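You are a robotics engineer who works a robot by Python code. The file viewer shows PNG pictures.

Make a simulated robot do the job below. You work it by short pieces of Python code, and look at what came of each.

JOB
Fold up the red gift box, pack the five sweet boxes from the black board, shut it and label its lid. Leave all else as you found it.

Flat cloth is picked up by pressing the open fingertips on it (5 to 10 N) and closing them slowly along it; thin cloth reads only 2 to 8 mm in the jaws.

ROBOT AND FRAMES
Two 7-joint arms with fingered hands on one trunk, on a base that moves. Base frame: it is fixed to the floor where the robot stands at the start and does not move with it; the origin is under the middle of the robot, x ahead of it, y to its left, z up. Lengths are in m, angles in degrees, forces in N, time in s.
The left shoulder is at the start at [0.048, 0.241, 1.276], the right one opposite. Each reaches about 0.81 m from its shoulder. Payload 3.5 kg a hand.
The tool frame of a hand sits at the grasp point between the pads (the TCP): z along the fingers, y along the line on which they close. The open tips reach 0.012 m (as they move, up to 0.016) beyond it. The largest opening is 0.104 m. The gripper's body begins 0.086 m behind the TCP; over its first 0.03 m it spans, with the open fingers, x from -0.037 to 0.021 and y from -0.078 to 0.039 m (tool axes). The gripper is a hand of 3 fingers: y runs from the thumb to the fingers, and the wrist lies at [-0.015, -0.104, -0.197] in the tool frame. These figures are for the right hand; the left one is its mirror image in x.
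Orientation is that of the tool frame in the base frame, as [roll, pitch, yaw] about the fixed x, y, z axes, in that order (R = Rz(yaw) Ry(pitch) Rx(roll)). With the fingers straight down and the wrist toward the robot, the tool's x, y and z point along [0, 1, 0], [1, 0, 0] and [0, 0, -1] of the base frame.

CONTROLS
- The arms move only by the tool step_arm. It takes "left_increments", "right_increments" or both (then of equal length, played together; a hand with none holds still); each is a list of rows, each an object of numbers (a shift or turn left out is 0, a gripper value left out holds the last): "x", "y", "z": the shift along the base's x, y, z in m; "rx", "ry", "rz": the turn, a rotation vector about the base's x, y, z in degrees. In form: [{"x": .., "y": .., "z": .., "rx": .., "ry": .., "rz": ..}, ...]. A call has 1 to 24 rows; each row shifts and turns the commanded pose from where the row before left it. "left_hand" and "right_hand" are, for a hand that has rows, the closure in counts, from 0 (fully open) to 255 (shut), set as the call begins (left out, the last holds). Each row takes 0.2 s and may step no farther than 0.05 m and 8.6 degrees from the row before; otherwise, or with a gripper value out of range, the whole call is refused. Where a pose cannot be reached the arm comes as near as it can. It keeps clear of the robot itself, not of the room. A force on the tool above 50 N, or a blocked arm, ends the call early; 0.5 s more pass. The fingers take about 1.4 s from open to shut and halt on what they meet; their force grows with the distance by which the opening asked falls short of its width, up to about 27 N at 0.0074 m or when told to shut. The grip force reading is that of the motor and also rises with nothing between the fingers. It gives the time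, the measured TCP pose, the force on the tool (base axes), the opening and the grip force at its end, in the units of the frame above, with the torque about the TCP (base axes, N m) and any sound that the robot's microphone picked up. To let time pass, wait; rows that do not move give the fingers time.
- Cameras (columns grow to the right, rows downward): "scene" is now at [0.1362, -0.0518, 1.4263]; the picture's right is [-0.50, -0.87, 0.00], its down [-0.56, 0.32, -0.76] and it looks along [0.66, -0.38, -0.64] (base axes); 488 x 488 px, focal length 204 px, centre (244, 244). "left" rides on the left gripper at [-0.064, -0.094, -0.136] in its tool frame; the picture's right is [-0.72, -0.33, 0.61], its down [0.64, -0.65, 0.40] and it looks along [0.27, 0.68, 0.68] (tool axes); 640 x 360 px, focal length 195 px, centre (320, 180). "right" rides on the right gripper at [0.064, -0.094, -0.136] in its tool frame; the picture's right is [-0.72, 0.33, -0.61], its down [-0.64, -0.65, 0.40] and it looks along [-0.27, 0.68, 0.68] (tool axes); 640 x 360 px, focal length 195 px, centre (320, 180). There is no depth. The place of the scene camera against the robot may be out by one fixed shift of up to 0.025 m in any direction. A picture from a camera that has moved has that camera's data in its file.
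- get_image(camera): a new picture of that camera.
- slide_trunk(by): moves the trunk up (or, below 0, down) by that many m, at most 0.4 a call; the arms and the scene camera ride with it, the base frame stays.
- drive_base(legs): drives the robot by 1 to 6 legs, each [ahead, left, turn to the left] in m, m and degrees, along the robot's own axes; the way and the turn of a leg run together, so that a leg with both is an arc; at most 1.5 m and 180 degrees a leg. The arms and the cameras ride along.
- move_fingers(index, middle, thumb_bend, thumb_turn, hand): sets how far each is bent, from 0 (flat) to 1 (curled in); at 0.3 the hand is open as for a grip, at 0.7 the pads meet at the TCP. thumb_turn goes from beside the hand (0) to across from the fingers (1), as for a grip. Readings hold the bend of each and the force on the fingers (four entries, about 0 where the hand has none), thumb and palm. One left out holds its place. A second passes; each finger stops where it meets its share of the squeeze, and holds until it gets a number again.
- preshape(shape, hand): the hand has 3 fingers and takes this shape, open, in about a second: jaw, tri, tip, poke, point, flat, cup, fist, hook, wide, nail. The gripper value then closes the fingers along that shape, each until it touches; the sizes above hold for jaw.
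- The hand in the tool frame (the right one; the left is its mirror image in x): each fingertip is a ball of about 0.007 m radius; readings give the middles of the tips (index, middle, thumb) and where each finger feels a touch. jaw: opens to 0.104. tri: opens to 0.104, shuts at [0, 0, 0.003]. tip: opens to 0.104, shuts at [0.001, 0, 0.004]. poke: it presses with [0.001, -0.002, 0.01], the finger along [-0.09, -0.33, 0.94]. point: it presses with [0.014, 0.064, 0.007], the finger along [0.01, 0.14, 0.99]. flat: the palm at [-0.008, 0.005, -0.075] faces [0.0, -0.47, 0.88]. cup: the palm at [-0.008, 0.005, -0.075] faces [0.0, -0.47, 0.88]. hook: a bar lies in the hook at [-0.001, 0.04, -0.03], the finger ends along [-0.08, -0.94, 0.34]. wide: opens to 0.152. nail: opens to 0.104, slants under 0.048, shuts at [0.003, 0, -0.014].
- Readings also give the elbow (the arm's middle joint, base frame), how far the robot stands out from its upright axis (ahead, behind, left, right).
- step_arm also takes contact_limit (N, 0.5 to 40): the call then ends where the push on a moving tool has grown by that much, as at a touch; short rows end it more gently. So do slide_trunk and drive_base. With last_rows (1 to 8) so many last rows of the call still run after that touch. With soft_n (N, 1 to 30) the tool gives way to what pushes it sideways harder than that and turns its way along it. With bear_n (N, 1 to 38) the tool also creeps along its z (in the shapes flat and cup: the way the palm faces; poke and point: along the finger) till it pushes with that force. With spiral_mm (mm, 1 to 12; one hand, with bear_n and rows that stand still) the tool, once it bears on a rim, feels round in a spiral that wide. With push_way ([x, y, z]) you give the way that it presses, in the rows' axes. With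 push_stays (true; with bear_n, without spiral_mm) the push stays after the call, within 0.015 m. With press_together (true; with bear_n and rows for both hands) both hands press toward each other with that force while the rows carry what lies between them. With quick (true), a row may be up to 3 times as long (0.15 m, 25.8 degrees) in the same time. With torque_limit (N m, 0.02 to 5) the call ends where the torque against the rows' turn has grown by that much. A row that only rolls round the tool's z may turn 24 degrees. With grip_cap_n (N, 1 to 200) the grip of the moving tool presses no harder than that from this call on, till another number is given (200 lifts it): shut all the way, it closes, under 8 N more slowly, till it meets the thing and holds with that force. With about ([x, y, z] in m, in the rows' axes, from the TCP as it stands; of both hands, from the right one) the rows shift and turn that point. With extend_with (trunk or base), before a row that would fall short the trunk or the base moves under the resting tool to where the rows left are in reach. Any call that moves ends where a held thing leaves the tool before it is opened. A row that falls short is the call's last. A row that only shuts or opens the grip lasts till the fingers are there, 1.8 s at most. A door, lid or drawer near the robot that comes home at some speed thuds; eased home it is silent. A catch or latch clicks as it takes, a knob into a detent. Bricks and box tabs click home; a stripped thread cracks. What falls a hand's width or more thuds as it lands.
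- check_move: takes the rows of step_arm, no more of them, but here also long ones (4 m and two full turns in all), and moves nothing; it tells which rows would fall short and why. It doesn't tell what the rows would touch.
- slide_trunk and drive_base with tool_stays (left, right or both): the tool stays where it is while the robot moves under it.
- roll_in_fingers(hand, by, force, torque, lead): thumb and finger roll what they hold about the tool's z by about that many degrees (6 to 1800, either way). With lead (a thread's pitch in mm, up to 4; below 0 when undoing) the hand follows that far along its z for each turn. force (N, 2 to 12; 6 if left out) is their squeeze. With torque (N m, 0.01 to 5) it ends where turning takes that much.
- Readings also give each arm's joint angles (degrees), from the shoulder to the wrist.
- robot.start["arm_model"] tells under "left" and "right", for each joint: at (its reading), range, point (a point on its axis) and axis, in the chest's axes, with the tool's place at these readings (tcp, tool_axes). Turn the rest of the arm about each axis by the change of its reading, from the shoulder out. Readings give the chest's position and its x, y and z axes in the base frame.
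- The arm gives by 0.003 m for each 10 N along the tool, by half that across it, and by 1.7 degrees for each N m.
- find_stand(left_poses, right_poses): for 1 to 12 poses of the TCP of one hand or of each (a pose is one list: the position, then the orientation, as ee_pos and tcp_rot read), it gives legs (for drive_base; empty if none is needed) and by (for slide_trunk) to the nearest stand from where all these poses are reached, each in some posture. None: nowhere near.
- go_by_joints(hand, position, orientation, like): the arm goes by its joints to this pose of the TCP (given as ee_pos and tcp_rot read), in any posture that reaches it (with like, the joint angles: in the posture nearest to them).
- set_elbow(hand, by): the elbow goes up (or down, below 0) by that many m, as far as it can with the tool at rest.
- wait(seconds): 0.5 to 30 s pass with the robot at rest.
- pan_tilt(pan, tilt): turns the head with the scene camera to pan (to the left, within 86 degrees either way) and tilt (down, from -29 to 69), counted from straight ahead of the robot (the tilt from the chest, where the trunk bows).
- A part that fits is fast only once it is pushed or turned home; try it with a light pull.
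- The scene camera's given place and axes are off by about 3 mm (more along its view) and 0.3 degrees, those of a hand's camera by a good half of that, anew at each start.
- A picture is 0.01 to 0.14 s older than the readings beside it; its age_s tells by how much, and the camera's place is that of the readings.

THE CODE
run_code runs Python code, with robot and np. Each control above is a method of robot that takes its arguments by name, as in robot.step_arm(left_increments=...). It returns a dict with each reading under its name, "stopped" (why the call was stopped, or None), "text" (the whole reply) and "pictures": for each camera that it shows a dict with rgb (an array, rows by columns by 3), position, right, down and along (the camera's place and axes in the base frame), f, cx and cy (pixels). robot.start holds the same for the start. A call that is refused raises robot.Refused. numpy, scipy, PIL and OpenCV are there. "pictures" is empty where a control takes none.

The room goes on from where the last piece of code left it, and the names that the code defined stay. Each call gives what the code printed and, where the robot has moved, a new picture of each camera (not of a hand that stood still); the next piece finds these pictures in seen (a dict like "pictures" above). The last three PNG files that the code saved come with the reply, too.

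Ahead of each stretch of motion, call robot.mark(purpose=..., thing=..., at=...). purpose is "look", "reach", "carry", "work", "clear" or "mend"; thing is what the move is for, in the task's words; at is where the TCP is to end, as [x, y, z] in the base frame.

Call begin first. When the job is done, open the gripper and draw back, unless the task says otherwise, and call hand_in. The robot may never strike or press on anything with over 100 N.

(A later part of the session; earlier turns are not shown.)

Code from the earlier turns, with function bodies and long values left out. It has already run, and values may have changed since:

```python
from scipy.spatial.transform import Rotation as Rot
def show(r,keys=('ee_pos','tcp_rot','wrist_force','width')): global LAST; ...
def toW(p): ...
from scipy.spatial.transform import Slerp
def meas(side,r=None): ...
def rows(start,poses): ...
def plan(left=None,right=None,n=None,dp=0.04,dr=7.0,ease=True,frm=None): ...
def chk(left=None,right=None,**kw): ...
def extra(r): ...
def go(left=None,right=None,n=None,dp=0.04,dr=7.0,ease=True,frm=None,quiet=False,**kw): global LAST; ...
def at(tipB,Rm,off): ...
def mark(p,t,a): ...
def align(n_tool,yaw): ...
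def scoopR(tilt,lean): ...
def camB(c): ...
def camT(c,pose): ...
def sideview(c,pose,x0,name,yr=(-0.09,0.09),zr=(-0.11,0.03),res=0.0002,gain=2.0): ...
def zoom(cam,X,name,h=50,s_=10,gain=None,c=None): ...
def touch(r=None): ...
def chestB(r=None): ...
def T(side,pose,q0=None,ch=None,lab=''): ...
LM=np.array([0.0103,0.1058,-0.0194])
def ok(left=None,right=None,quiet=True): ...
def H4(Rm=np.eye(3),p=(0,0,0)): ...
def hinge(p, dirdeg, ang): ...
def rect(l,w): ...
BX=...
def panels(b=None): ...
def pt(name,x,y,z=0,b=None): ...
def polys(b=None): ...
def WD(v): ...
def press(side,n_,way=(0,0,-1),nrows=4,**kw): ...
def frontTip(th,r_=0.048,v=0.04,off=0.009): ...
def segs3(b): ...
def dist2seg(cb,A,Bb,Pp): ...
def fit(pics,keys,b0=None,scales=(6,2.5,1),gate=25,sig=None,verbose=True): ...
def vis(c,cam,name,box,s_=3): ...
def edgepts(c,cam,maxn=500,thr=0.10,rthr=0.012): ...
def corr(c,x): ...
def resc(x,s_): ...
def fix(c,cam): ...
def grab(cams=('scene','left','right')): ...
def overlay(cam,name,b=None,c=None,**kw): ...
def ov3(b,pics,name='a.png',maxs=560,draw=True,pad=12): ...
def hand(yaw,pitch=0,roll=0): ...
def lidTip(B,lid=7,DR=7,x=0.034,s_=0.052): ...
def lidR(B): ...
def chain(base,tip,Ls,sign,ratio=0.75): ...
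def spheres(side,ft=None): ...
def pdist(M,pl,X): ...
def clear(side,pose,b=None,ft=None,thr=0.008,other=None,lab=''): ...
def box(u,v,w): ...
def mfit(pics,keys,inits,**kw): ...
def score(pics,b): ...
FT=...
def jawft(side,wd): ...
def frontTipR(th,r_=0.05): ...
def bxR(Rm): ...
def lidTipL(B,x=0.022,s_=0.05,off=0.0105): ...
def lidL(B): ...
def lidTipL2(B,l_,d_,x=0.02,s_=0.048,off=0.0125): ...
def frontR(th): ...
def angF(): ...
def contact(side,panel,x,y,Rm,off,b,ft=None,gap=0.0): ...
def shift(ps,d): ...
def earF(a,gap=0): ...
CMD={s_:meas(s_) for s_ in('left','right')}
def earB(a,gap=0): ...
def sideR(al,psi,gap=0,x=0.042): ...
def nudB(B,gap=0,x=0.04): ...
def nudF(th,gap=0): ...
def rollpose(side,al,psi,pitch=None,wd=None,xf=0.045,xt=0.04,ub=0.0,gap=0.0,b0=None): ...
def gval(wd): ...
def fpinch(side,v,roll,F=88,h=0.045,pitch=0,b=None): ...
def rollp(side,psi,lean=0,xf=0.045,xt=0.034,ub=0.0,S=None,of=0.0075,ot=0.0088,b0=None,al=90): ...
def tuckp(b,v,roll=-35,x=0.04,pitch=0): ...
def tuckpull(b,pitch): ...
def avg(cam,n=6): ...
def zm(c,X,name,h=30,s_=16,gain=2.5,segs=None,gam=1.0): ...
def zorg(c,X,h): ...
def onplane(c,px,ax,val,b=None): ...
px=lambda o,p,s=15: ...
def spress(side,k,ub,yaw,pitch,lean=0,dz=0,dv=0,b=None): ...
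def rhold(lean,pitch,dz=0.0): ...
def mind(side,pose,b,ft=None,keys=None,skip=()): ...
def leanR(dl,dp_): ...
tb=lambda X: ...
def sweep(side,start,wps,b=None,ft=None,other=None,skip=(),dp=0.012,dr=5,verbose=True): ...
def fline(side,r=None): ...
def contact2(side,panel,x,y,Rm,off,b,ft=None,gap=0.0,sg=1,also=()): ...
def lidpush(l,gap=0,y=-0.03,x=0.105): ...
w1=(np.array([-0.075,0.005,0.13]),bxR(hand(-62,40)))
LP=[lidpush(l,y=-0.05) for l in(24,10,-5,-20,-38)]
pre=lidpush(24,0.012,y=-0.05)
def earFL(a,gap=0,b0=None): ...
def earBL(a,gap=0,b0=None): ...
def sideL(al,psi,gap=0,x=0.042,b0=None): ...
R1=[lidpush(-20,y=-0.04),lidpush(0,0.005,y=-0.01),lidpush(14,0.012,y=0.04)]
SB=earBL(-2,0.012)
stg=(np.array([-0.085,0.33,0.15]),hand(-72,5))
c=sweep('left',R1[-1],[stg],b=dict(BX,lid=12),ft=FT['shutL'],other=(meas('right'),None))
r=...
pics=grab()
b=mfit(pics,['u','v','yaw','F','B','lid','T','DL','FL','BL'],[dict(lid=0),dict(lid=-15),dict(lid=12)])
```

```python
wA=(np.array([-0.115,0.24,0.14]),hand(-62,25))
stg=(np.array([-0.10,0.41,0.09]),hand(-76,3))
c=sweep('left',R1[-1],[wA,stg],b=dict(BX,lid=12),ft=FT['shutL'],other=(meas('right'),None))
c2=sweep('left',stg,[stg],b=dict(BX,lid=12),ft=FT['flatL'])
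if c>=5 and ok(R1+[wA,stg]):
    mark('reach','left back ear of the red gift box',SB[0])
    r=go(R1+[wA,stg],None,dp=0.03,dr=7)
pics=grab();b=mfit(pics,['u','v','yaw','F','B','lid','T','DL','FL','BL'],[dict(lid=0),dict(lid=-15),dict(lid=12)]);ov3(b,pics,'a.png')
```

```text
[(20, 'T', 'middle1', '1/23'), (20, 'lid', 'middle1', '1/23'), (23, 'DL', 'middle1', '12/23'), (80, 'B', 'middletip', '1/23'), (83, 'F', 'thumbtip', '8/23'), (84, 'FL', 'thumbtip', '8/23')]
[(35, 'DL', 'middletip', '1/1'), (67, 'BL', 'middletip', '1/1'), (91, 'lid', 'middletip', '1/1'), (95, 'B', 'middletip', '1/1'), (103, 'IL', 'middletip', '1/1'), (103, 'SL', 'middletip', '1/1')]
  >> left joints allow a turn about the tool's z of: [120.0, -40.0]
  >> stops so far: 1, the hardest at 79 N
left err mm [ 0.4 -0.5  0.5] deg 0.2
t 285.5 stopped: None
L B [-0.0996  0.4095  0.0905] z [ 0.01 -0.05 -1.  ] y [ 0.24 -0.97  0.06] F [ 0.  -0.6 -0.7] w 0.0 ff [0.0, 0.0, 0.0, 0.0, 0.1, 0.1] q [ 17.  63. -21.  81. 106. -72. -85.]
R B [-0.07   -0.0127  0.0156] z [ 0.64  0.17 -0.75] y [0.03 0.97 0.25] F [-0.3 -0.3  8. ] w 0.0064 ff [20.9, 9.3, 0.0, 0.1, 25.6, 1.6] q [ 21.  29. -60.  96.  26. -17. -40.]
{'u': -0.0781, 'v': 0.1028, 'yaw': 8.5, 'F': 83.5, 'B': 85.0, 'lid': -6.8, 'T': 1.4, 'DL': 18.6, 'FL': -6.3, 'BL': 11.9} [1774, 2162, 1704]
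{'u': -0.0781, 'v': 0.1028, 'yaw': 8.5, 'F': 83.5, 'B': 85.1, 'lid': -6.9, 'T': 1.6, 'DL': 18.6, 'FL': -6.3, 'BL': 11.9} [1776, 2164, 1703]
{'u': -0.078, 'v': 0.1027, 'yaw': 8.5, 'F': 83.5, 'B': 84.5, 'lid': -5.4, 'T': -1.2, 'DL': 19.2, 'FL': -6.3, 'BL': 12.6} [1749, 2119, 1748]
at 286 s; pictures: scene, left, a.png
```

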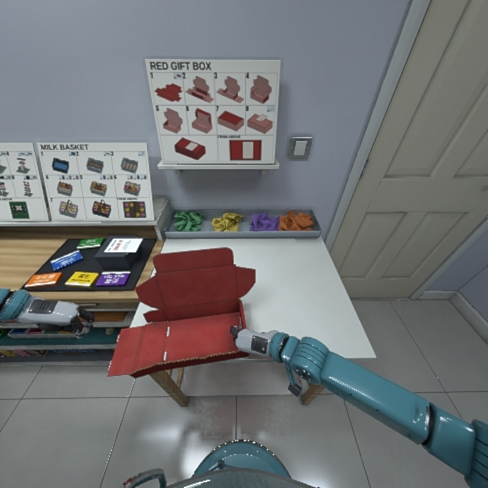

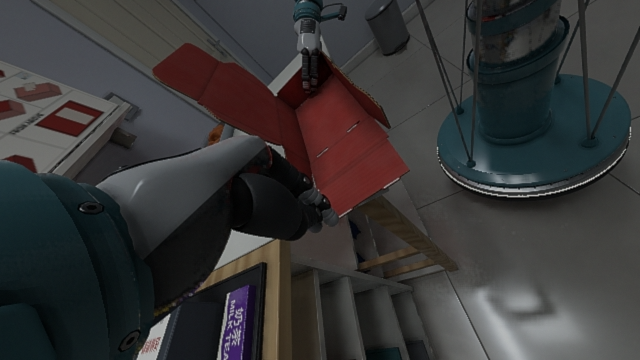

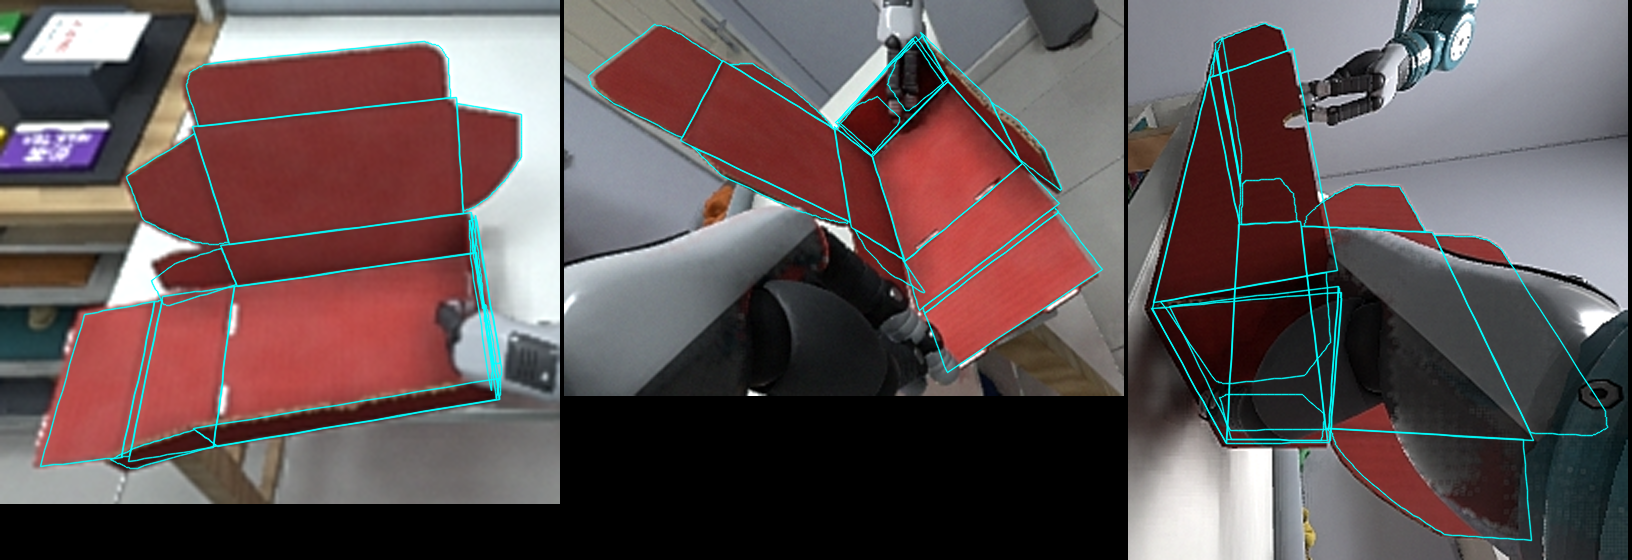

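```python
BX.update(b);BX.update(BL=-2,B=85,lid=-6.5,T=0,v=0.1022)
m=CMD['right']=meas('right')
RHold=fpinch('right',-0.012,30,F=BX['F'],h=0.04);T('right',RHold)
sl=Slerp([0,1],Rot.from_matrix([m[1],RHold[1]]))
r0=(m[0]+[0.004,0.0,0.02],m[1]);r1=(m[0]+[-0.004,0.002,0.085],sl(0.12).as_matrix());r2=(RHold[0]+[0.0,-0.03,0.065],sl(0.85).as_matrix());r3=(RHold[0]+[-0.004,-0.012,0.035],RHold[1])
c1=sweep('right',r0,[r1,r2,r3,RHold],ft=jawft('right',0.032))
SB=earBL(-2,0.013);l1=(SB[0]+[0.0,0.055,0.02],SB[1])
c2=sweep('left',CMD['left'],[l1,SB],ft=FT['flatL'])
print(ok([l1,SB],[r0,r1,r2,r3,RHold]))
if c1>=3 and c2>=5 and ok([l1,SB],[r0,r1,r2,r3,RHold]):
    mark('clear','right side wall of the red gift box',r1[0])
    r=robot.preshape(shape='flat',hand='left');LAST=r
    r=robot.step_arm(right_increments=[{'z':0.004}],right_hand=178);LAST=r;extra(r);CMD['right']=meas('right')
    mark('reach','front wall of the red gift box',RHold[0])
    r=go([l1,SB],[r0,r1,r2,r3],dp=0.03)
    pics=grab();b=fit(pics,['u','v','yaw','F','B','lid']);ov3(b,pics,'a.png')
    cr=avg('right',3);zm(avg('scene',4),box(0,-0.11,0.03),'b.png',h=36,s_=12,gain=1.6)
```

```text
[  0.   2. -42. 107.  -1. -56.  43.] e 0.0 0.0 margin 25 elbow [-0.45 -0.23  0.18] wrist [-0.24 -0.03  0.21]
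[(4, 'OR', 'thumbtip', '4/26'), (5, 'SR', 'thumbtip', '4/26'), (6, 'IR', 'middletip', '1/26'), (8, 'FR', 'thumbtip', '3/26'), (10, 'F', 'thumb1', '26/26'), (11, 'BR', 'middletip', '1/26')]
[(12, 'BL', 'index2', '15/15'), (26, 'table', 'middletip', '15/15'), (37, 'OL', 'indextip', '15/15'), (42, 'DL', 'middletip', '1/15'), (42, 'SL', 'indextip', '15/15'), (45, 'IL', 'indextip', '15/15')]
['left hand would fall short: row 7 (row 7: the arm is stretched; short by 0.003 m and 0.0 degrees; another posture of the arm reaches the last pose; with extend_with the robot looks for a place from which the rows are in reach)', 'left fingertips at the last pose, as now bent (base frame): [[0.512, 0.018, 0.812], [0.533, 0.015, 0.81], [0.524, 0.006, 0.816]]']
False
['left hand would fall short: row 7 (row 7: the arm is stretched; short by 0.003 m and 0.0 degrees; another posture of the arm reaches the last pose; with extend_with the robot looks for a place from which the rows are in reach)', 'left fingertips at the last pose, as now bent (base frame): [[0.512, 0.018, 0.812], [0.533, 0.015, 0.81], [0.524, 0.006, 0.816]]']
at 286 s; pictures: scene
```

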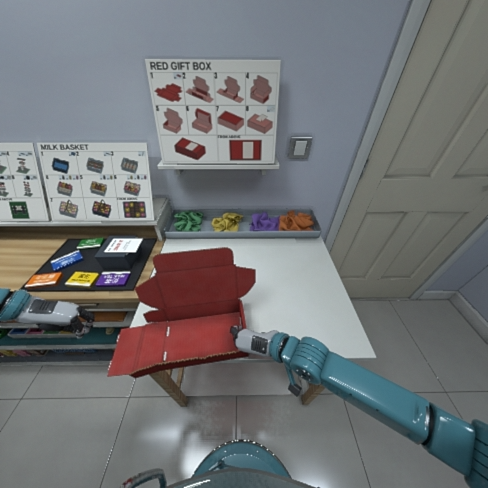

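```python
def earBL(a,gap=0,b0=None):
    b0=BX if b0 is None else b0
    Rm=hand(b0['yaw']-np.interp(a,[0,45,90,150,165],[92,80,60,38,30]),np.interp(a,[0,45,150,165],[-12,-12,-14,-16]))
    return contact('left','BL',np.interp(a,[0,45,90,150],[0.043,0.042,0.042,0.05]),-0.034,Rm,LM,dict(b0,BL=a),FT['flatL'],gap)
SB=earBL(-2,0.013);l1=(SB[0]+[-0.012,0.048,0.018],SB[1]);T('left',l1);T('left',SB)
c2=sweep('left',CMD['left'],[l1,SB],ft=FT['flatL'])
if c1>=3 and c2>=5 and ok([l1,SB],[r0,r1,r2,r3,RHold]):
    mark('clear','right side wall of the red gift box',r1[0])
    r=robot.preshape(shape='flat',hand='left');LAST=r
    r=robot.step_arm(right_increments=[{'z':0.004}],right_hand=178);LAST=r;extra(r);CMD['right']=meas('right')
    mark('reach','front wall of the red gift box',RHold[0])
    r=go([l1,SB],[r0,r1,r2,r3],dp=0.03)
    pics=grab();b=fit(pics,['u','v','yaw','F','B','lid']);ov3(b,pics,'a.png')
    zm(avg('scene',4),box(0,-0.11,0.03),'b.png',h=36,s_=12,gain=1.6)
```

```text
[ 48.  47. -43.  53.  86. -79. -92.] e 0.0 0.0 margin 36 elbow [-0.28  0.45  0.33] wrist [-0.02  0.49  0.27]
 [ 48.  42. -44.  54.  83. -76. -87.] e 0.0 0.0 margin 39 elbow [-0.27  0.43  0.32] wrist [-0.01  0.44  0.25]
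[(12, 'BL', 'index2', '13/13'), (24, 'table', 'middletip', '13/13'), (37, 'OL', 'indextip', '13/13'), (39, 'DL', 'index1', '13/13'), (42, 'SL', 'indextip', '12/13'), (44, 'IL', 'indextip', '12/13')]
  >> right joints allow a turn about the tool's z of: [50.0, -230.0]
  >> stops so far: 1, the hardest at 79 N
  >> left joints allow a turn about the tool's z of: [30.0, -220.0]
  >> right joints allow a turn about the tool's z of: [20.0, -60.0]
  >> stops so far: 1, the hardest at 79 N
left err mm [0.6 0.1 0.1] deg 0.3
right err mm [ 1.3 -0.7 -0.5] deg 0.2
t 291.1 stopped: None
L B [-0.0026  0.3816  0.0364] z [-0.03  0.2  -0.98] y [ 0.11 -0.97 -0.2 ] F [-0.8 -0.7  0.1] w 0.096 ff [0.0, 0.0, 0.0, 0.0, 0.0, 0.0] q [ 46.  40. -39.  54.  79. -79. -87.]
R B [-0.1524  0.0666  0.0779] z [-0.07  0.5  -0.87] y [ 0.99  0.15 -0.  ] F [-0.2 -0.9 -0.9] w 0.0317 ff [0.0, 0.0, 0.0, 0.0, 0.0, 0.1] q [  6.   9. -48. 115.   1. -64.  52.]
{'u': -0.0766, 'v': 0.1021, 'yaw': 8.1, 'F': 81.2, 'B': 84.7, 'lid': -4.6} inl [0.65, 0.51, 0.25] cost 1064.8
at 291 s; pictures: scene, right, left, a.png, b.png
```

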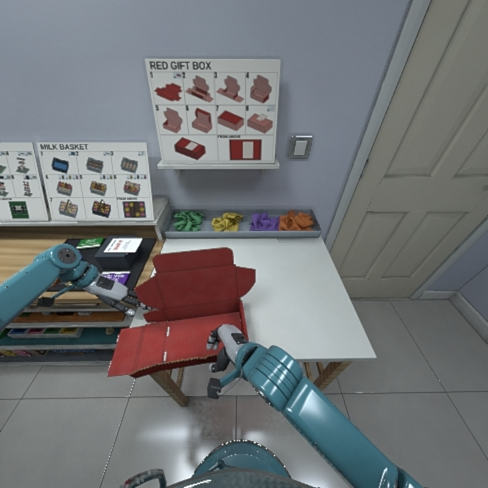

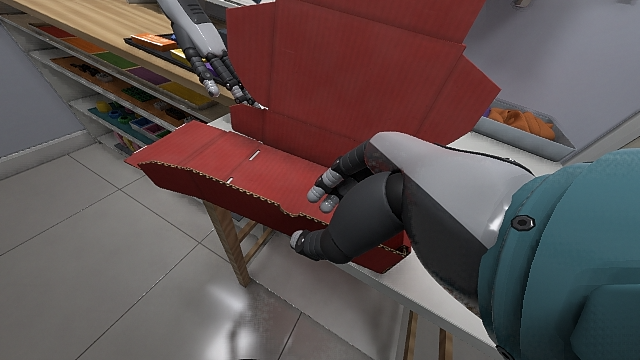

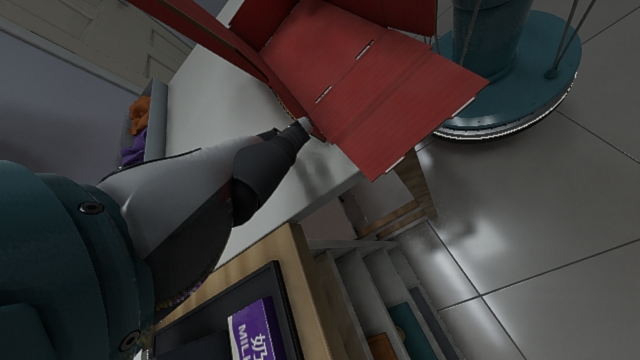

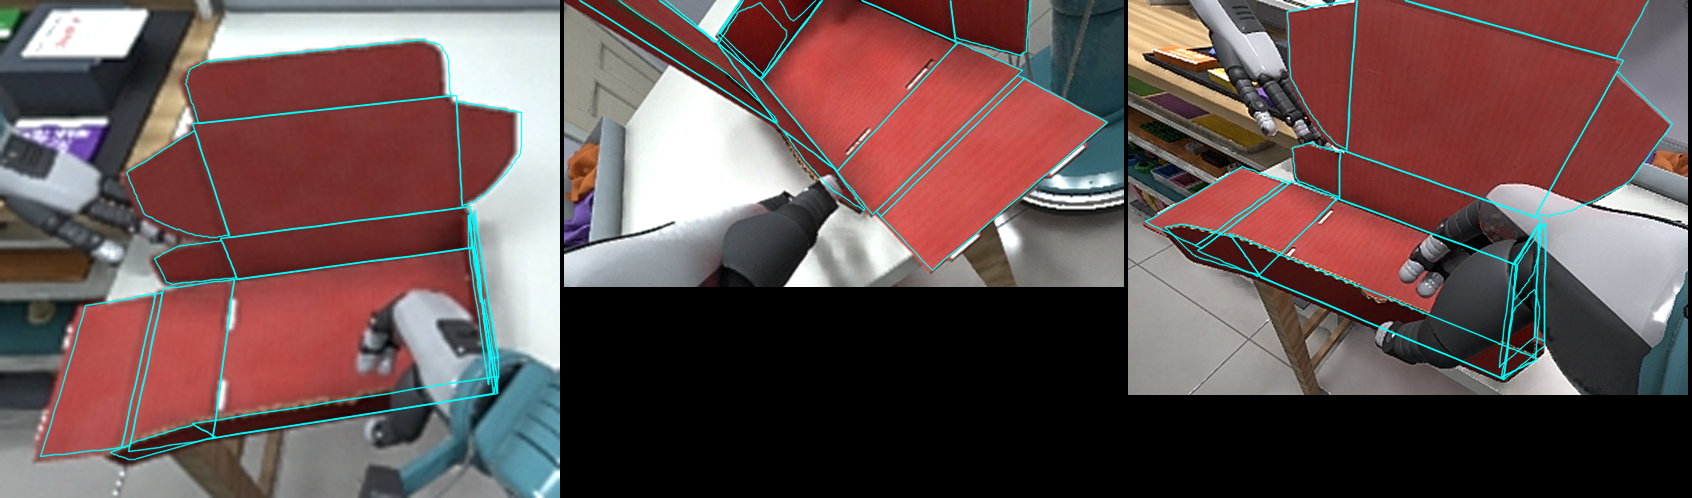

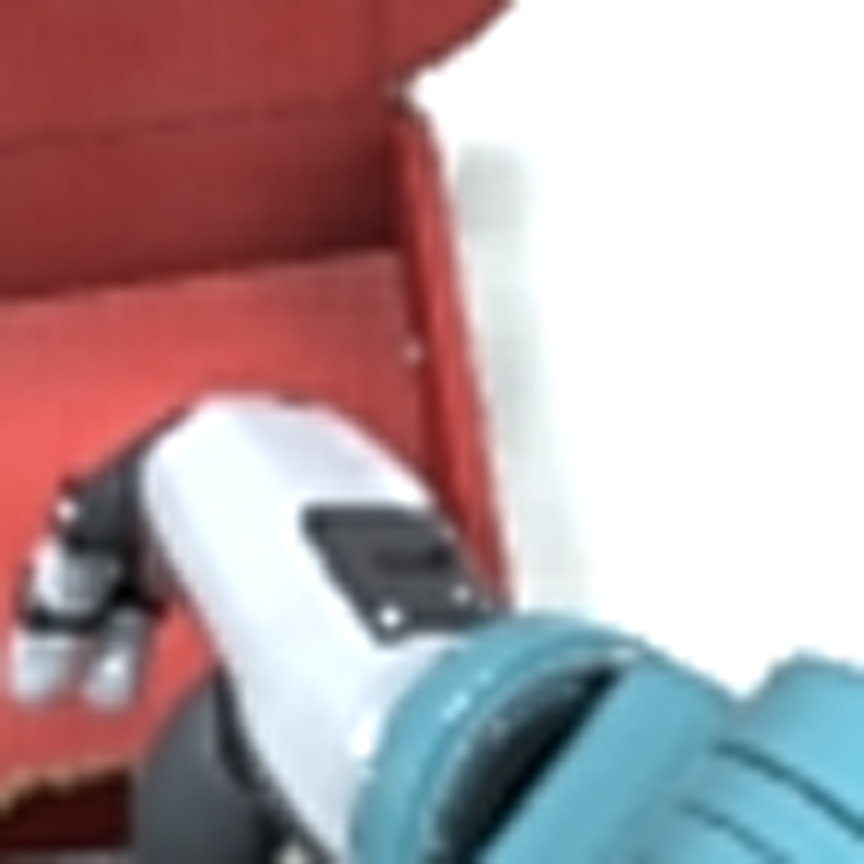

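```python
BX.update(b);BX.update(F=83)
RHold=shift(fpinch('right',-0.012,30,F=83,h=0.04),(0.002,0,0))
go(None,[RHold],quiet=True)
r=robot.step_arm(right_increments=[{'x':0}]*2,right_hand=255);show(r);touch(r)
pics=grab();b=fit(pics,['u','v','yaw','F','B']);BX.update(b)
EB=[earBL(a) for a in(0,20,45,70,90,115,135,155)]
for a,ps in zip((0,20,45,70,90,115,135,155),EB): clear('left',ps,dict(BX,BL=a),FT['flatL'],thr=0.012,other=(meas('right'),None))
if ok(EB):
    mark('work','left back ear of the red gift box',EB[-1][0])
    r=go(EB[:5],None,dp=0.02,dr=5);touch(r)
    pics=grab();b=fit(pics,['u','v','yaw','F','B','BL'],dict(BX,BL=85));ov3(b,pics,'a.png')
```

```text
>> right joints allow a turn about the tool's z of: [20.0, -340.0]
  >> stops so far: 1, the hardest at 79 N
t 293.8 stopped: None
L B [-0.0027  0.3818  0.0365] z [-0.03  0.2  -0.98] y [ 0.11 -0.97 -0.2 ] F [ 0.7 -0.4 -0.5] w 0.096 ff [0.0, 0.0, 0.0, 0.1, 0.0, 0.1] q [ 46.  40. -39.  54.  79. -79. -88.]
R B [-0.1464  0.0787  0.0432] z [-0.07  0.5  -0.87] y [0.99 0.14 0.  ] F [ 0.2 -0.3  0. ] w 0.0 ff [17.9, 6.4, 0.0, 0.0, 24.5, 0.0] q [  8.   9. -51. 106.  -1. -56.  57.]
['right_touch: [[0.0044, -0.0007, 0.0042], [-0.0108, 0.0004, 0.0031], [0.0004, -0.0031, 0.0025]]']
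{'u': -0.0793, 'v': 0.1022, 'yaw': 8.8, 'F': 83.8, 'B': 84.1} inl [0.68, 0.36, 0.49] cost 1012.8
 [(1, 'BL', 'index2'), (3, 'BL', 'indextip'), (6, 'BL', 'index1')]
 [(1, 'BL', 'index2'), (3, 'BL', 'indextip'), (8, 'BL', 'index1')]
 [(1, 'BL', 'index2'), (2, 'BL', 'indextip'), (11, 'BL', 'index1')]
 [(1, 'BL', 'index2'), (1, 'BL', 'indextip'), (8, 'BL', 'middletip'), (10, 'BL', 'middle2')]
 [(1, 'BL', 'index2'), (1, 'BL', 'indextip'), (3, 'BL', 'middletip'), (5, 'BL', 'middle2')]
 [(1, 'BL', 'middletip'), (3, 'BL', 'middle2'), (5, 'BL', 'index2'), (5, 'BL', 'indextip')]
 [(1, 'BL', 'middletip'), (3, 'BL', 'middle2'), (10, 'BL', 'indextip'), (11, 'BL', 'index2')]
 [(1, 'BL', 'middletip'), (3, 'BL', 'middle2')]
  >> left joints allow a turn about the tool's z of: [180.0, -140.0]
  >> stops so far: 1, the hardest at 79 N
left err mm [ 1.3 -1.3  0.6] deg 0.3
t 296.3 stopped: None
L B [-0.142   0.3101  0.0471] z [-0.14  0.17 -0.98] y [ 0.61 -0.76 -0.22] F [-0.6  1.   0.5] w 0.0 ff [0.7, 0.0, 0.0, 0.0, 0.0, 0.0] q [ 10.  62. -32. 112.  62. -57. -19.]
R B [-0.1462  0.0787  0.0434] z [-0.07  0.49 -0.87] y [0.99 0.14 0.  ] F [-0.1  0.  -0.4] w 0.0 ff [17.8, 8.1, 0.1, 0.1, 26.1, 0.1] q [  8.   9. -51. 106.  -1. -56.  56.]
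['left_touch: [[-0.0169, 0.1043, -0.0249], -, -]', 'right_touch: [[0.0065, -0.0005, 0.004], [-0.0117, 0.0009, 0.003], [-0.0002, -0.0028, 0.0022]]']
{'u': -0.0823, 'v': 0.1067, 'yaw': 11.7, 'F': 86.4, 'B': 83.5, 'BL': 102.5} inl [0.71, 0.4, 0.42] cost 1144.2
at 296 s; pictures: scene, right, left, a.png
```

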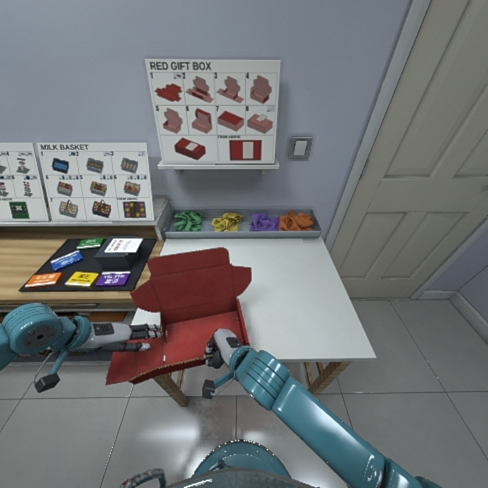

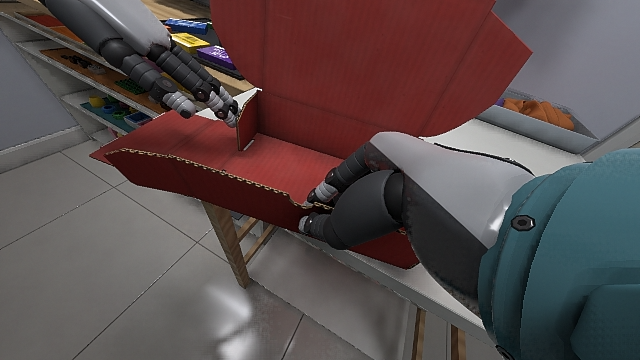

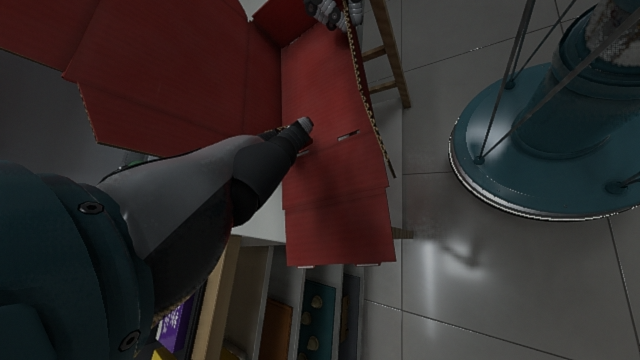

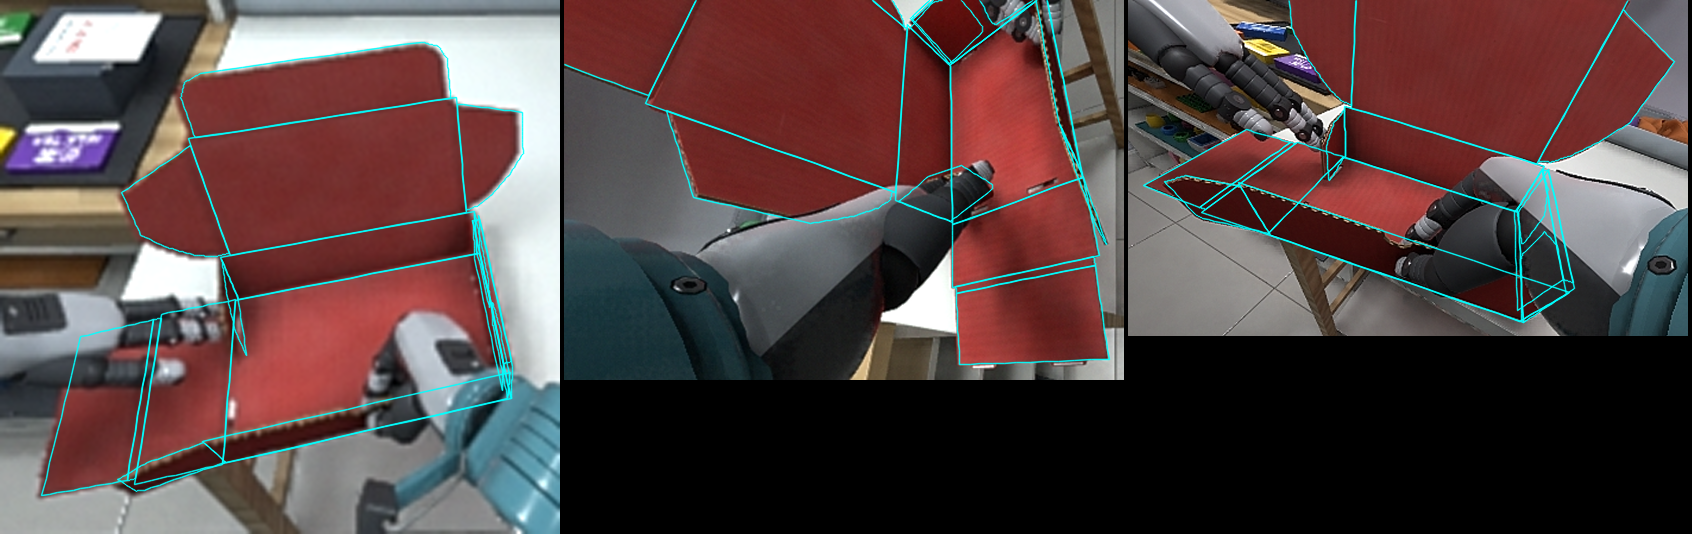

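```python
BX.update(b);BX.update(F=84.5)
b0=dict(BX,yaw=10.0,u=-0.0805,v=0.104)
EB=[earBL(115),earBL(135,b0=b0),earBL(152,b0=b0),earBL(165,b0=b0)]
for a,ps in zip((115,135,152,165),EB): clear('left',ps,dict(BX,BL=a),FT['flatL'],thr=0.012,other=(meas('right'),None))
if ok(EB):
    r=go(EB,None,dp=0.016,dr=5);touch(r)
    pics=grab();b=mfit(pics,['u','v','yaw','F','B','BL'],[dict(BL=150),dict(BL=160,yaw=8)]);ov3(b,pics,'a.png')
```

```text
[(1, 'BL', 'middletip'), (3, 'BL', 'middle2'), (5, 'BL', 'index2'), (5, 'BL', 'indextip')]
 [(-5, 'BL', 'middletip'), (-2, 'BL', 'middle2'), (6, 'BL', 'index2'), (6, 'BL', 'indextip'), (8, 'BL', 'middle1')]
 [(-4, 'BL', 'middletip'), (-2, 'BL', 'middle2'), (9, 'BL', 'middle1'), (11, 'BL', 'index2'), (11, 'BL', 'indextip')]
 [(-4, 'BL', 'middletip'), (-1, 'BL', 'middle2'), (9, 'BL', 'middle1'), (12, 'B', 'middletip')]
  >> left joints allow a turn about the tool's z of: [210.0, -80.0]
  >> stops so far: 1, the hardest at 79 N
left err mm [-0.3 -0.2  0.4] deg 0.2
t 298.7 stopped: None
L B [-0.1466  0.2088  0.0509] z [-0.26  0.09 -0.96] y [ 0.9  -0.33 -0.27] F [-1.2  0.2  0.2] w 0.0961 ff [0.1, 0.8, 0.0, 0.1, 0.0, 0.0] q [ 12.  42. -35. 122.  29. -80.  27.]
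R B [-0.1474  0.079   0.0424] z [-0.07  0.5  -0.87] y [0.99 0.14 0.  ] F [ 0.8  0.9 -0.2] w 0.0 ff [19.0, 6.3, 0.1, 0.0, 24.7, 0.0] q [  8.   9. -51. 106.  -1. -56.  57.]
['left_touch: [-, [0.0151, 0.1159, -0.0211], -]', 'right_touch: [[0.0073, 0.0, 0.0037], [-0.012, -0.0001, 0.0034], [0.0013, -0.003, 0.003]]']
{'u': -0.079, 'v': 0.1015, 'yaw': 7.0, 'F': 86.6, 'B': 84.4, 'BL': 135.3} [1459, 2846, 1954]
{'u': -0.0791, 'v': 0.1015, 'yaw': 7.0, 'F': 86.6, 'B': 84.3, 'BL': 161.4} [1488, 2800, 2156]
at 299 s; pictures: scene, left, a.png
```

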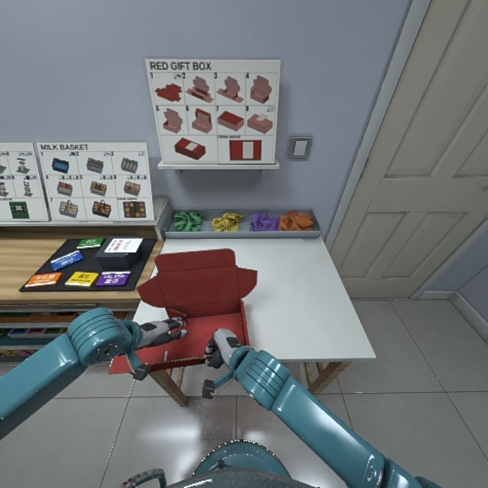

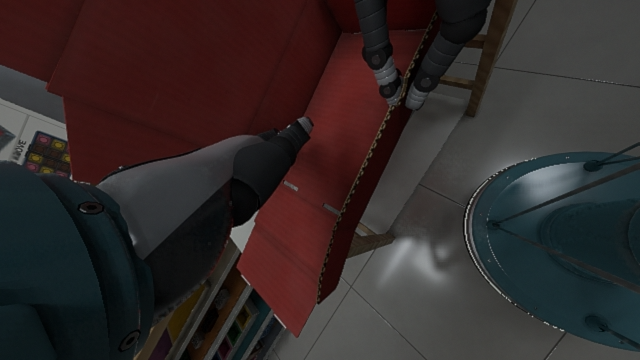

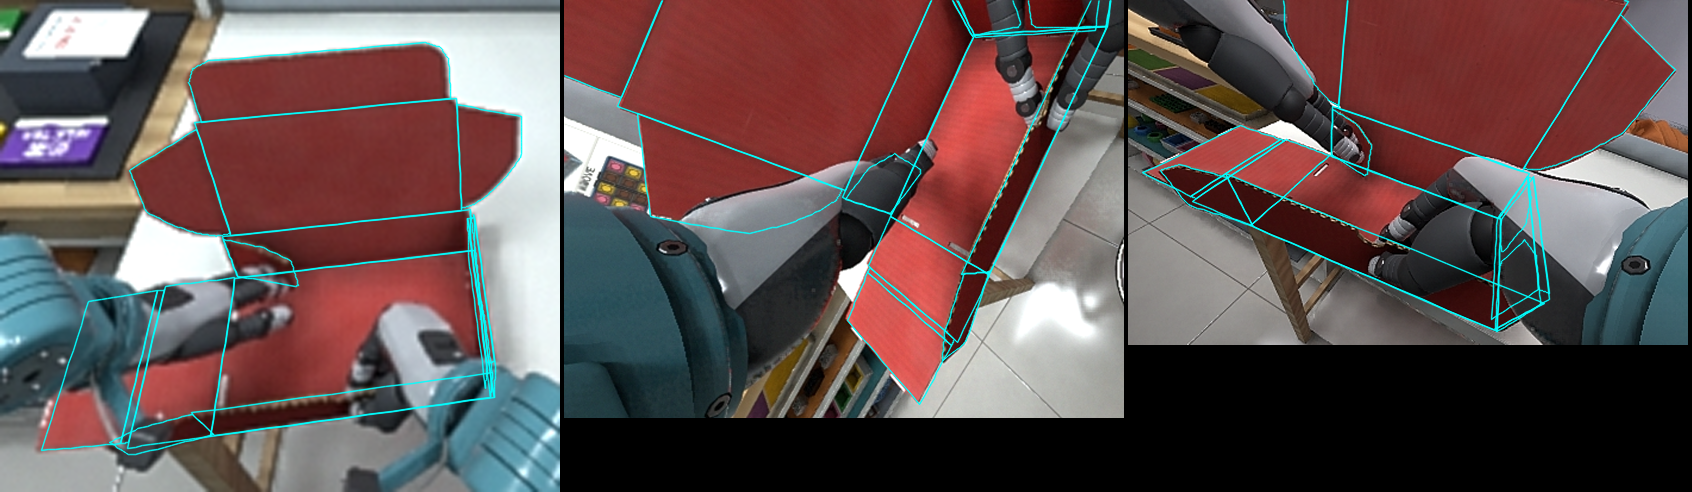

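```python
BX.update(b);BX.update(F=85.5)
r=go([earBL(169)],None,n=2,quiet=True);show(r)
r=robot.wait(seconds=1.0);LAST=r
b0=dict(BX,yaw=8.5,u=-0.0795,v=0.1025,BL=88,FL=-6)
back=[earBL(140,b0=b0),earBL(105,0.004,b0=b0)]
o1=shift(earBL(85,0.014,b0=b0),(0,0.004,0.012))
SF=earFL(-6,0.013,b0)
o2=(o1[0]+[-0.035,0.015,0.052],SF[1]);o3=shift(SF,(0.0,0.0,0.062))
c=sweep('left',o1,[o2,o3,SF],b=b0,ft=FT['flatL'],other=(meas('right'),None))
if c>=5 and ok(back+[o1,o2,o3,SF]):
    mark('reach','left front ear of the red gift box',SF[0])
    r=go(back+[o1,o2,o3],None,dp=0.03,dr=7);touch(r)
    pics=grab();b=mfit(pics,['u','v','yaw','F','B','BL','FL'],[dict(b0),dict(b0,BL=100)]);ov3(b,pics,'a.png')
```

```text
>> left joints allow a turn about the tool's z of: [200.0, -80.0]
  >> stops so far: 1, the hardest at 79 N
t 299.9 stopped: None
L B [-0.1353  0.2111  0.0494] z [-0.25  0.11 -0.96] y [ 0.89 -0.37 -0.28] F [-1.   1.1  0.1] w 0.0961 ff [0.0, 0.6, 0.1, 0.0, 0.0, 0.1] q [ 14.  41. -36. 119.  31. -79.  23.]
R B [-0.1474  0.0789  0.0423] z [-0.07  0.5  -0.87] y [0.99 0.14 0.  ] F [ 0.5 -0.4  0.3] w 0.0 ff [18.8, 6.0, 0.0, 0.0, 24.3, 0.1] q [  8.   9. -51. 106.  -1. -56.  57.]
[(10, 'FL', 'middletip', '18/20'), (27, 'BL', 'middletip', '1/20'), (36, 'OL', 'middletip', '20/20'), (41, 'DL', 'middle2', '1/20'), (42, 'F', 'middletip', '17/20'), (45, 'SL', 'middletip', '20/20')]
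  >> left joints allow a turn about the tool's z of: [0.0, 0.0]
  >> stops so far: 1, the hardest at 79 N
left err mm [2.2 0.6 0.2] deg 0.4
t 303.8 stopped: None
L B [-0.2741  0.3261  0.0906] z [-0.06  0.07 -1.  ] y [ 0.62 -0.78 -0.09] F [ 0.4 -0.3  0.9] w 0.0961 ff [0.0, 0.0, 0.1, 0.1, 0.0, 0.0] q [  7. 101. -61. 135.  35. -12.  17.]
R B [-0.1474  0.0789  0.0423] z [-0.07  0.49 -0.87] y [ 0.99  0.14 -0.  ] F [-0.1 -0.9 -0.1] w 0.0 ff [18.3, 6.1, 0.0, 0.1, 24.4, 0.0] q [  8.   9. -51. 106.  -1. -56.  57.]
['right_touch: [[0.0055, -0.0011, 0.0036], [-0.0121, -0.0002, 0.0044], [0.0003, -0.0046, 0.0022]]']
{'u': -0.0801, 'v': 0.1008, 'yaw': 7.9, 'F': 84.9, 'B': 84.2, 'BL': 91.0, 'FL': -7.5} [1505, 1823, 3054]
{'u': -0.0801, 'v': 0.1008, 'yaw': 7.9, 'F': 84.9, 'B': 84.2, 'BL': 91.0, 'FL': -7.5} [1505, 1823, 3053]
at 304 s; pictures: scene, left, a.png
```

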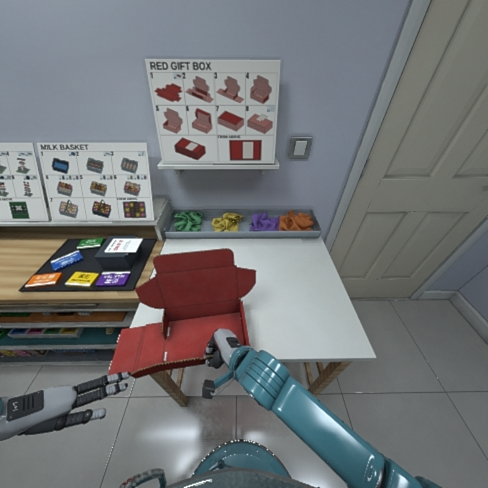

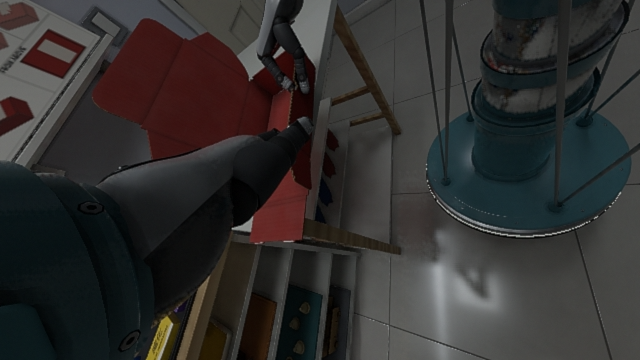

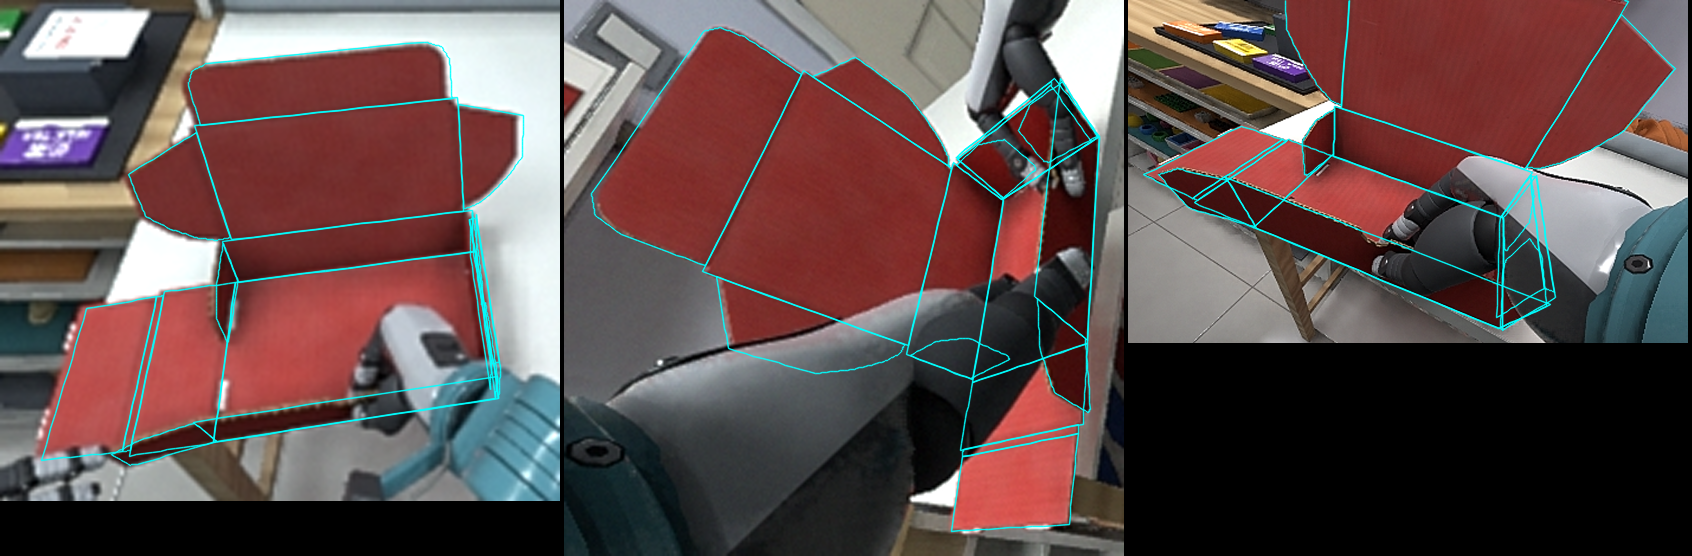

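```python
BX.update(b)
SF=earFL(-7,0.012);b1=dict(BX,yaw=6.5)
AF=(-7,20,50,80,110,135)
EF=[earFL(a,0,b1 if 10<a<90 else BX) for a in AF]
for a,ps in zip(AF,EF): clear('left',ps,dict(BX,FL=a),FT['flatL'],thr=0.014,other=(meas('right'),None))
if ok([SF]+EF):
    mark('work','left front ear of the red gift box',earFL(165)[0])
    r=go([SF]+EF,None,dp=0.02,dr=5);touch(r)
    pics=grab();b=mfit(pics,['u','v','yaw','F','B','BL','FL'],[dict(FL=130),dict(FL=140,yaw=10)]);ov3(b,pics,'a.png')
```

```text
[(1, 'FL', 'middle2'), (1, 'FL', 'middletip'), (7, 'FL', 'middle1')]
 [(-3, 'FL', 'middletip'), (-2, 'FL', 'middle2'), (8, 'FL', 'middle1')]
 [(-1, 'FL', 'middletip'), (0, 'FL', 'middle2'), (11, 'FL', 'middle1'), (13, 'FL', 'index2')]
 [(1, 'FL', 'middletip'), (2, 'FL', 'middle2'), (5, 'FL', 'index2'), (8, 'FL', 'indextip'), (11, 'FL', 'index1'), (12, 'FL', 'middle1')]
 [(1, 'FL', 'index2'), (3, 'FL', 'indextip'), (6, 'FL', 'middletip'), (7, 'FL', 'index1'), (7, 'FL', 'middle2')]
 [(1, 'FL', 'index2'), (2, 'FL', 'indextip'), (7, 'FL', 'index1'), (13, 'F', 'thumbtip'), (13, 'FL', 'middletip')]
  >> left joints allow a turn about the tool's z of: [180.0, -160.0]
  >> stops so far: 1, the hardest at 79 N
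left err mm [1.8 4.1 1.1] deg 0.7
t 306.9 stopped: None
L B [-0.1417  0.2931  0.0727] z [-0.09  0.42 -0.9 ] y [ 0.21 -0.88 -0.43] F [ 0.7 11.   3.5] w 0.0961 ff [9.6, 1.6, 0.0, 0.1, 0.0, 0.0] q [ 37.  60. -56. 113.  65. -73. -31.]
R B [-0.1457  0.0753  0.0427] z [-0.06  0.49 -0.87] y [0.99 0.13 0.  ] F [  0.9 -10.8   1. ] w 0.0 ff [28.9, 1.4, 0.0, 0.0, 27.4, 0.0] q [  8.   9. -50. 106.  -2. -56.  57.]
['left_touch: [[-0.0079, 0.0946, -0.0228], [0.0081, 0.1157, -0.0217], -]', 'right_touch: [[0.0068, 0.0005, 0.0051], [-0.0084, -0.0038, 0.0031], [0.0008, -0.0044, 0.0023]]']
{'u': -0.0675, 'v': 0.0794, 'yaw': 3.0, 'F': 91.6, 'B': 85.2, 'BL': 39.7, 'FL': 120.8} [532, 529, 794]
{'u': -0.0696, 'v': 0.0798, 'yaw': 4.8, 'F': 83.9, 'B': 84.0, 'BL': 37.1, 'FL': 155.8} [500, 519, 924]
at 307 s; pictures: scene, right, left, a.png
```

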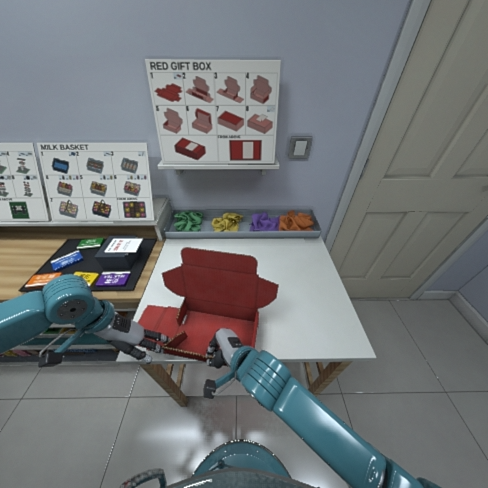

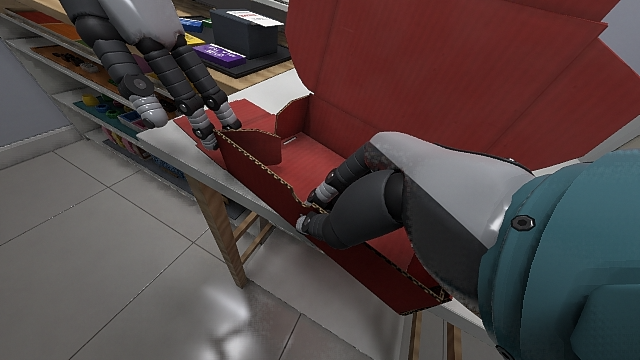

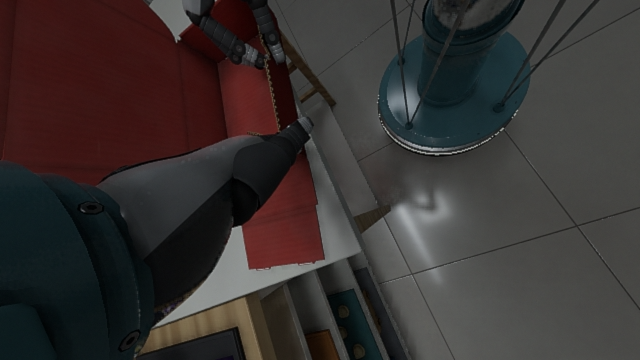

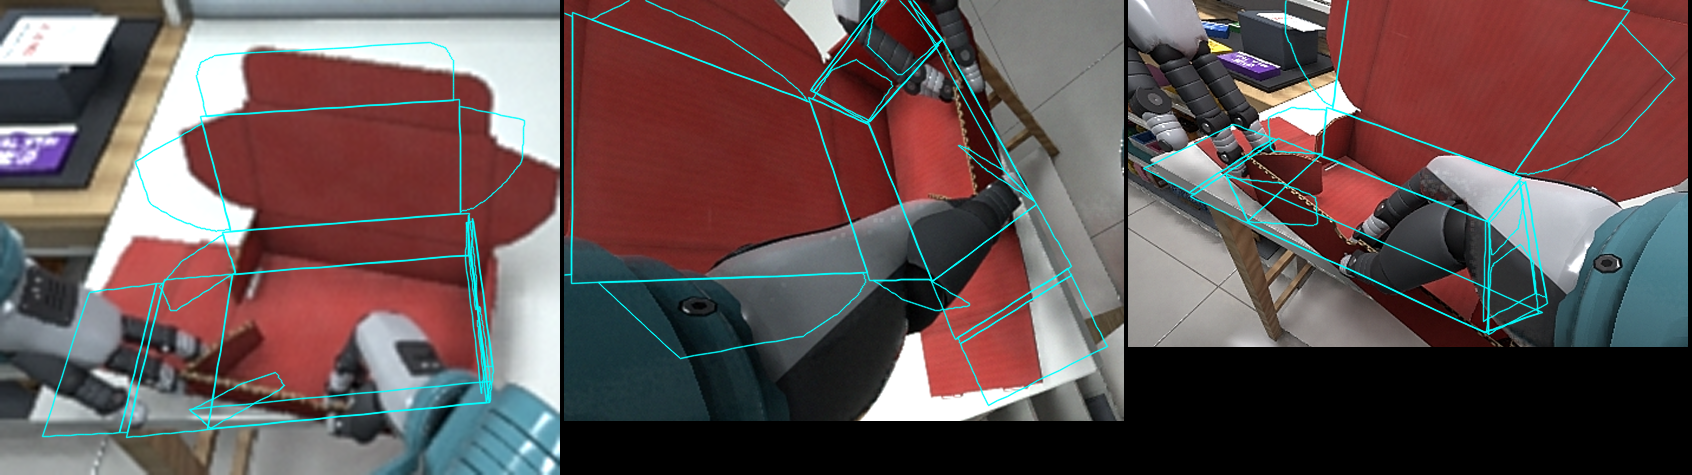

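```python
CMD['left']=meas('left')
ps=shift(CMD['left'],(0.004,0.016,0.002))
mark('mend','left front ear of the red gift box',ps[0])
r=go([ps],None,n=2,quiet=True);show(r);touch(r);CMD['left']=meas('left')
pics=grab();b=mfit(pics,['u','v','yaw','F','B','BL','FL'],[dict(u=-0.075,v=0.075,yaw=-8,FL=110),dict(u=-0.075,v=0.08,yaw=-5,FL=90),dict(u=-0.078,v=0.07,yaw=-10,FL=120)]);ov3(b,pics,'a.png')
```

```text
>> left joints allow a turn about the tool's z of: [170.0, -160.0]
  >> stops so far: 1, the hardest at 79 N
t 308.0 stopped: None
L B [-0.1377  0.3084  0.0726] z [-0.1   0.43 -0.9 ] y [ 0.2  -0.88 -0.44] F [-1.7  4.8 -1.9] w 0.0 ff [4.6, 1.2, 0.0, 0.0, 0.0, 0.0] q [ 37.  61. -56. 112.  67. -73. -34.]
R B [-0.1438  0.0769  0.044 ] z [-0.06  0.49 -0.87] y [0.99 0.13 0.01] F [ 1.1 -5.6  2.6] w 0.0 ff [28.7, 0.9, 0.0, 0.0, 26.9, 0.1] q [  8.   9. -50. 107.  -2. -56.  57.]
['left_touch: [[-0.0108, 0.1064, -0.0275], [0.0062, 0.1141, -0.0185], -]', 'right_touch: [[0.0067, 0.0011, 0.0054], [-0.0098, -0.0029, 0.0047], [0.0004, -0.0046, 0.0017]]']
{'u': -0.0751, 'v': 0.076, 'yaw': -12.0, 'F': 85.4, 'B': 85.2, 'BL': 86.1, 'FL': 120.6} [1306, 1361, 2184]
{'u': -0.0752, 'v': 0.0766, 'yaw': -11.7, 'F': 85.5, 'B': 84.8, 'BL': 86.8, 'FL': 85.5} [1456, 1258, 2369]
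{'u': -0.0751, 'v': 0.076, 'yaw': -12.0, 'F': 85.4, 'B': 85.2, 'BL': 86.1, 'FL': 120.6} [1300, 1365, 2189]
at 308 s; pictures: scene, left, a.png
```

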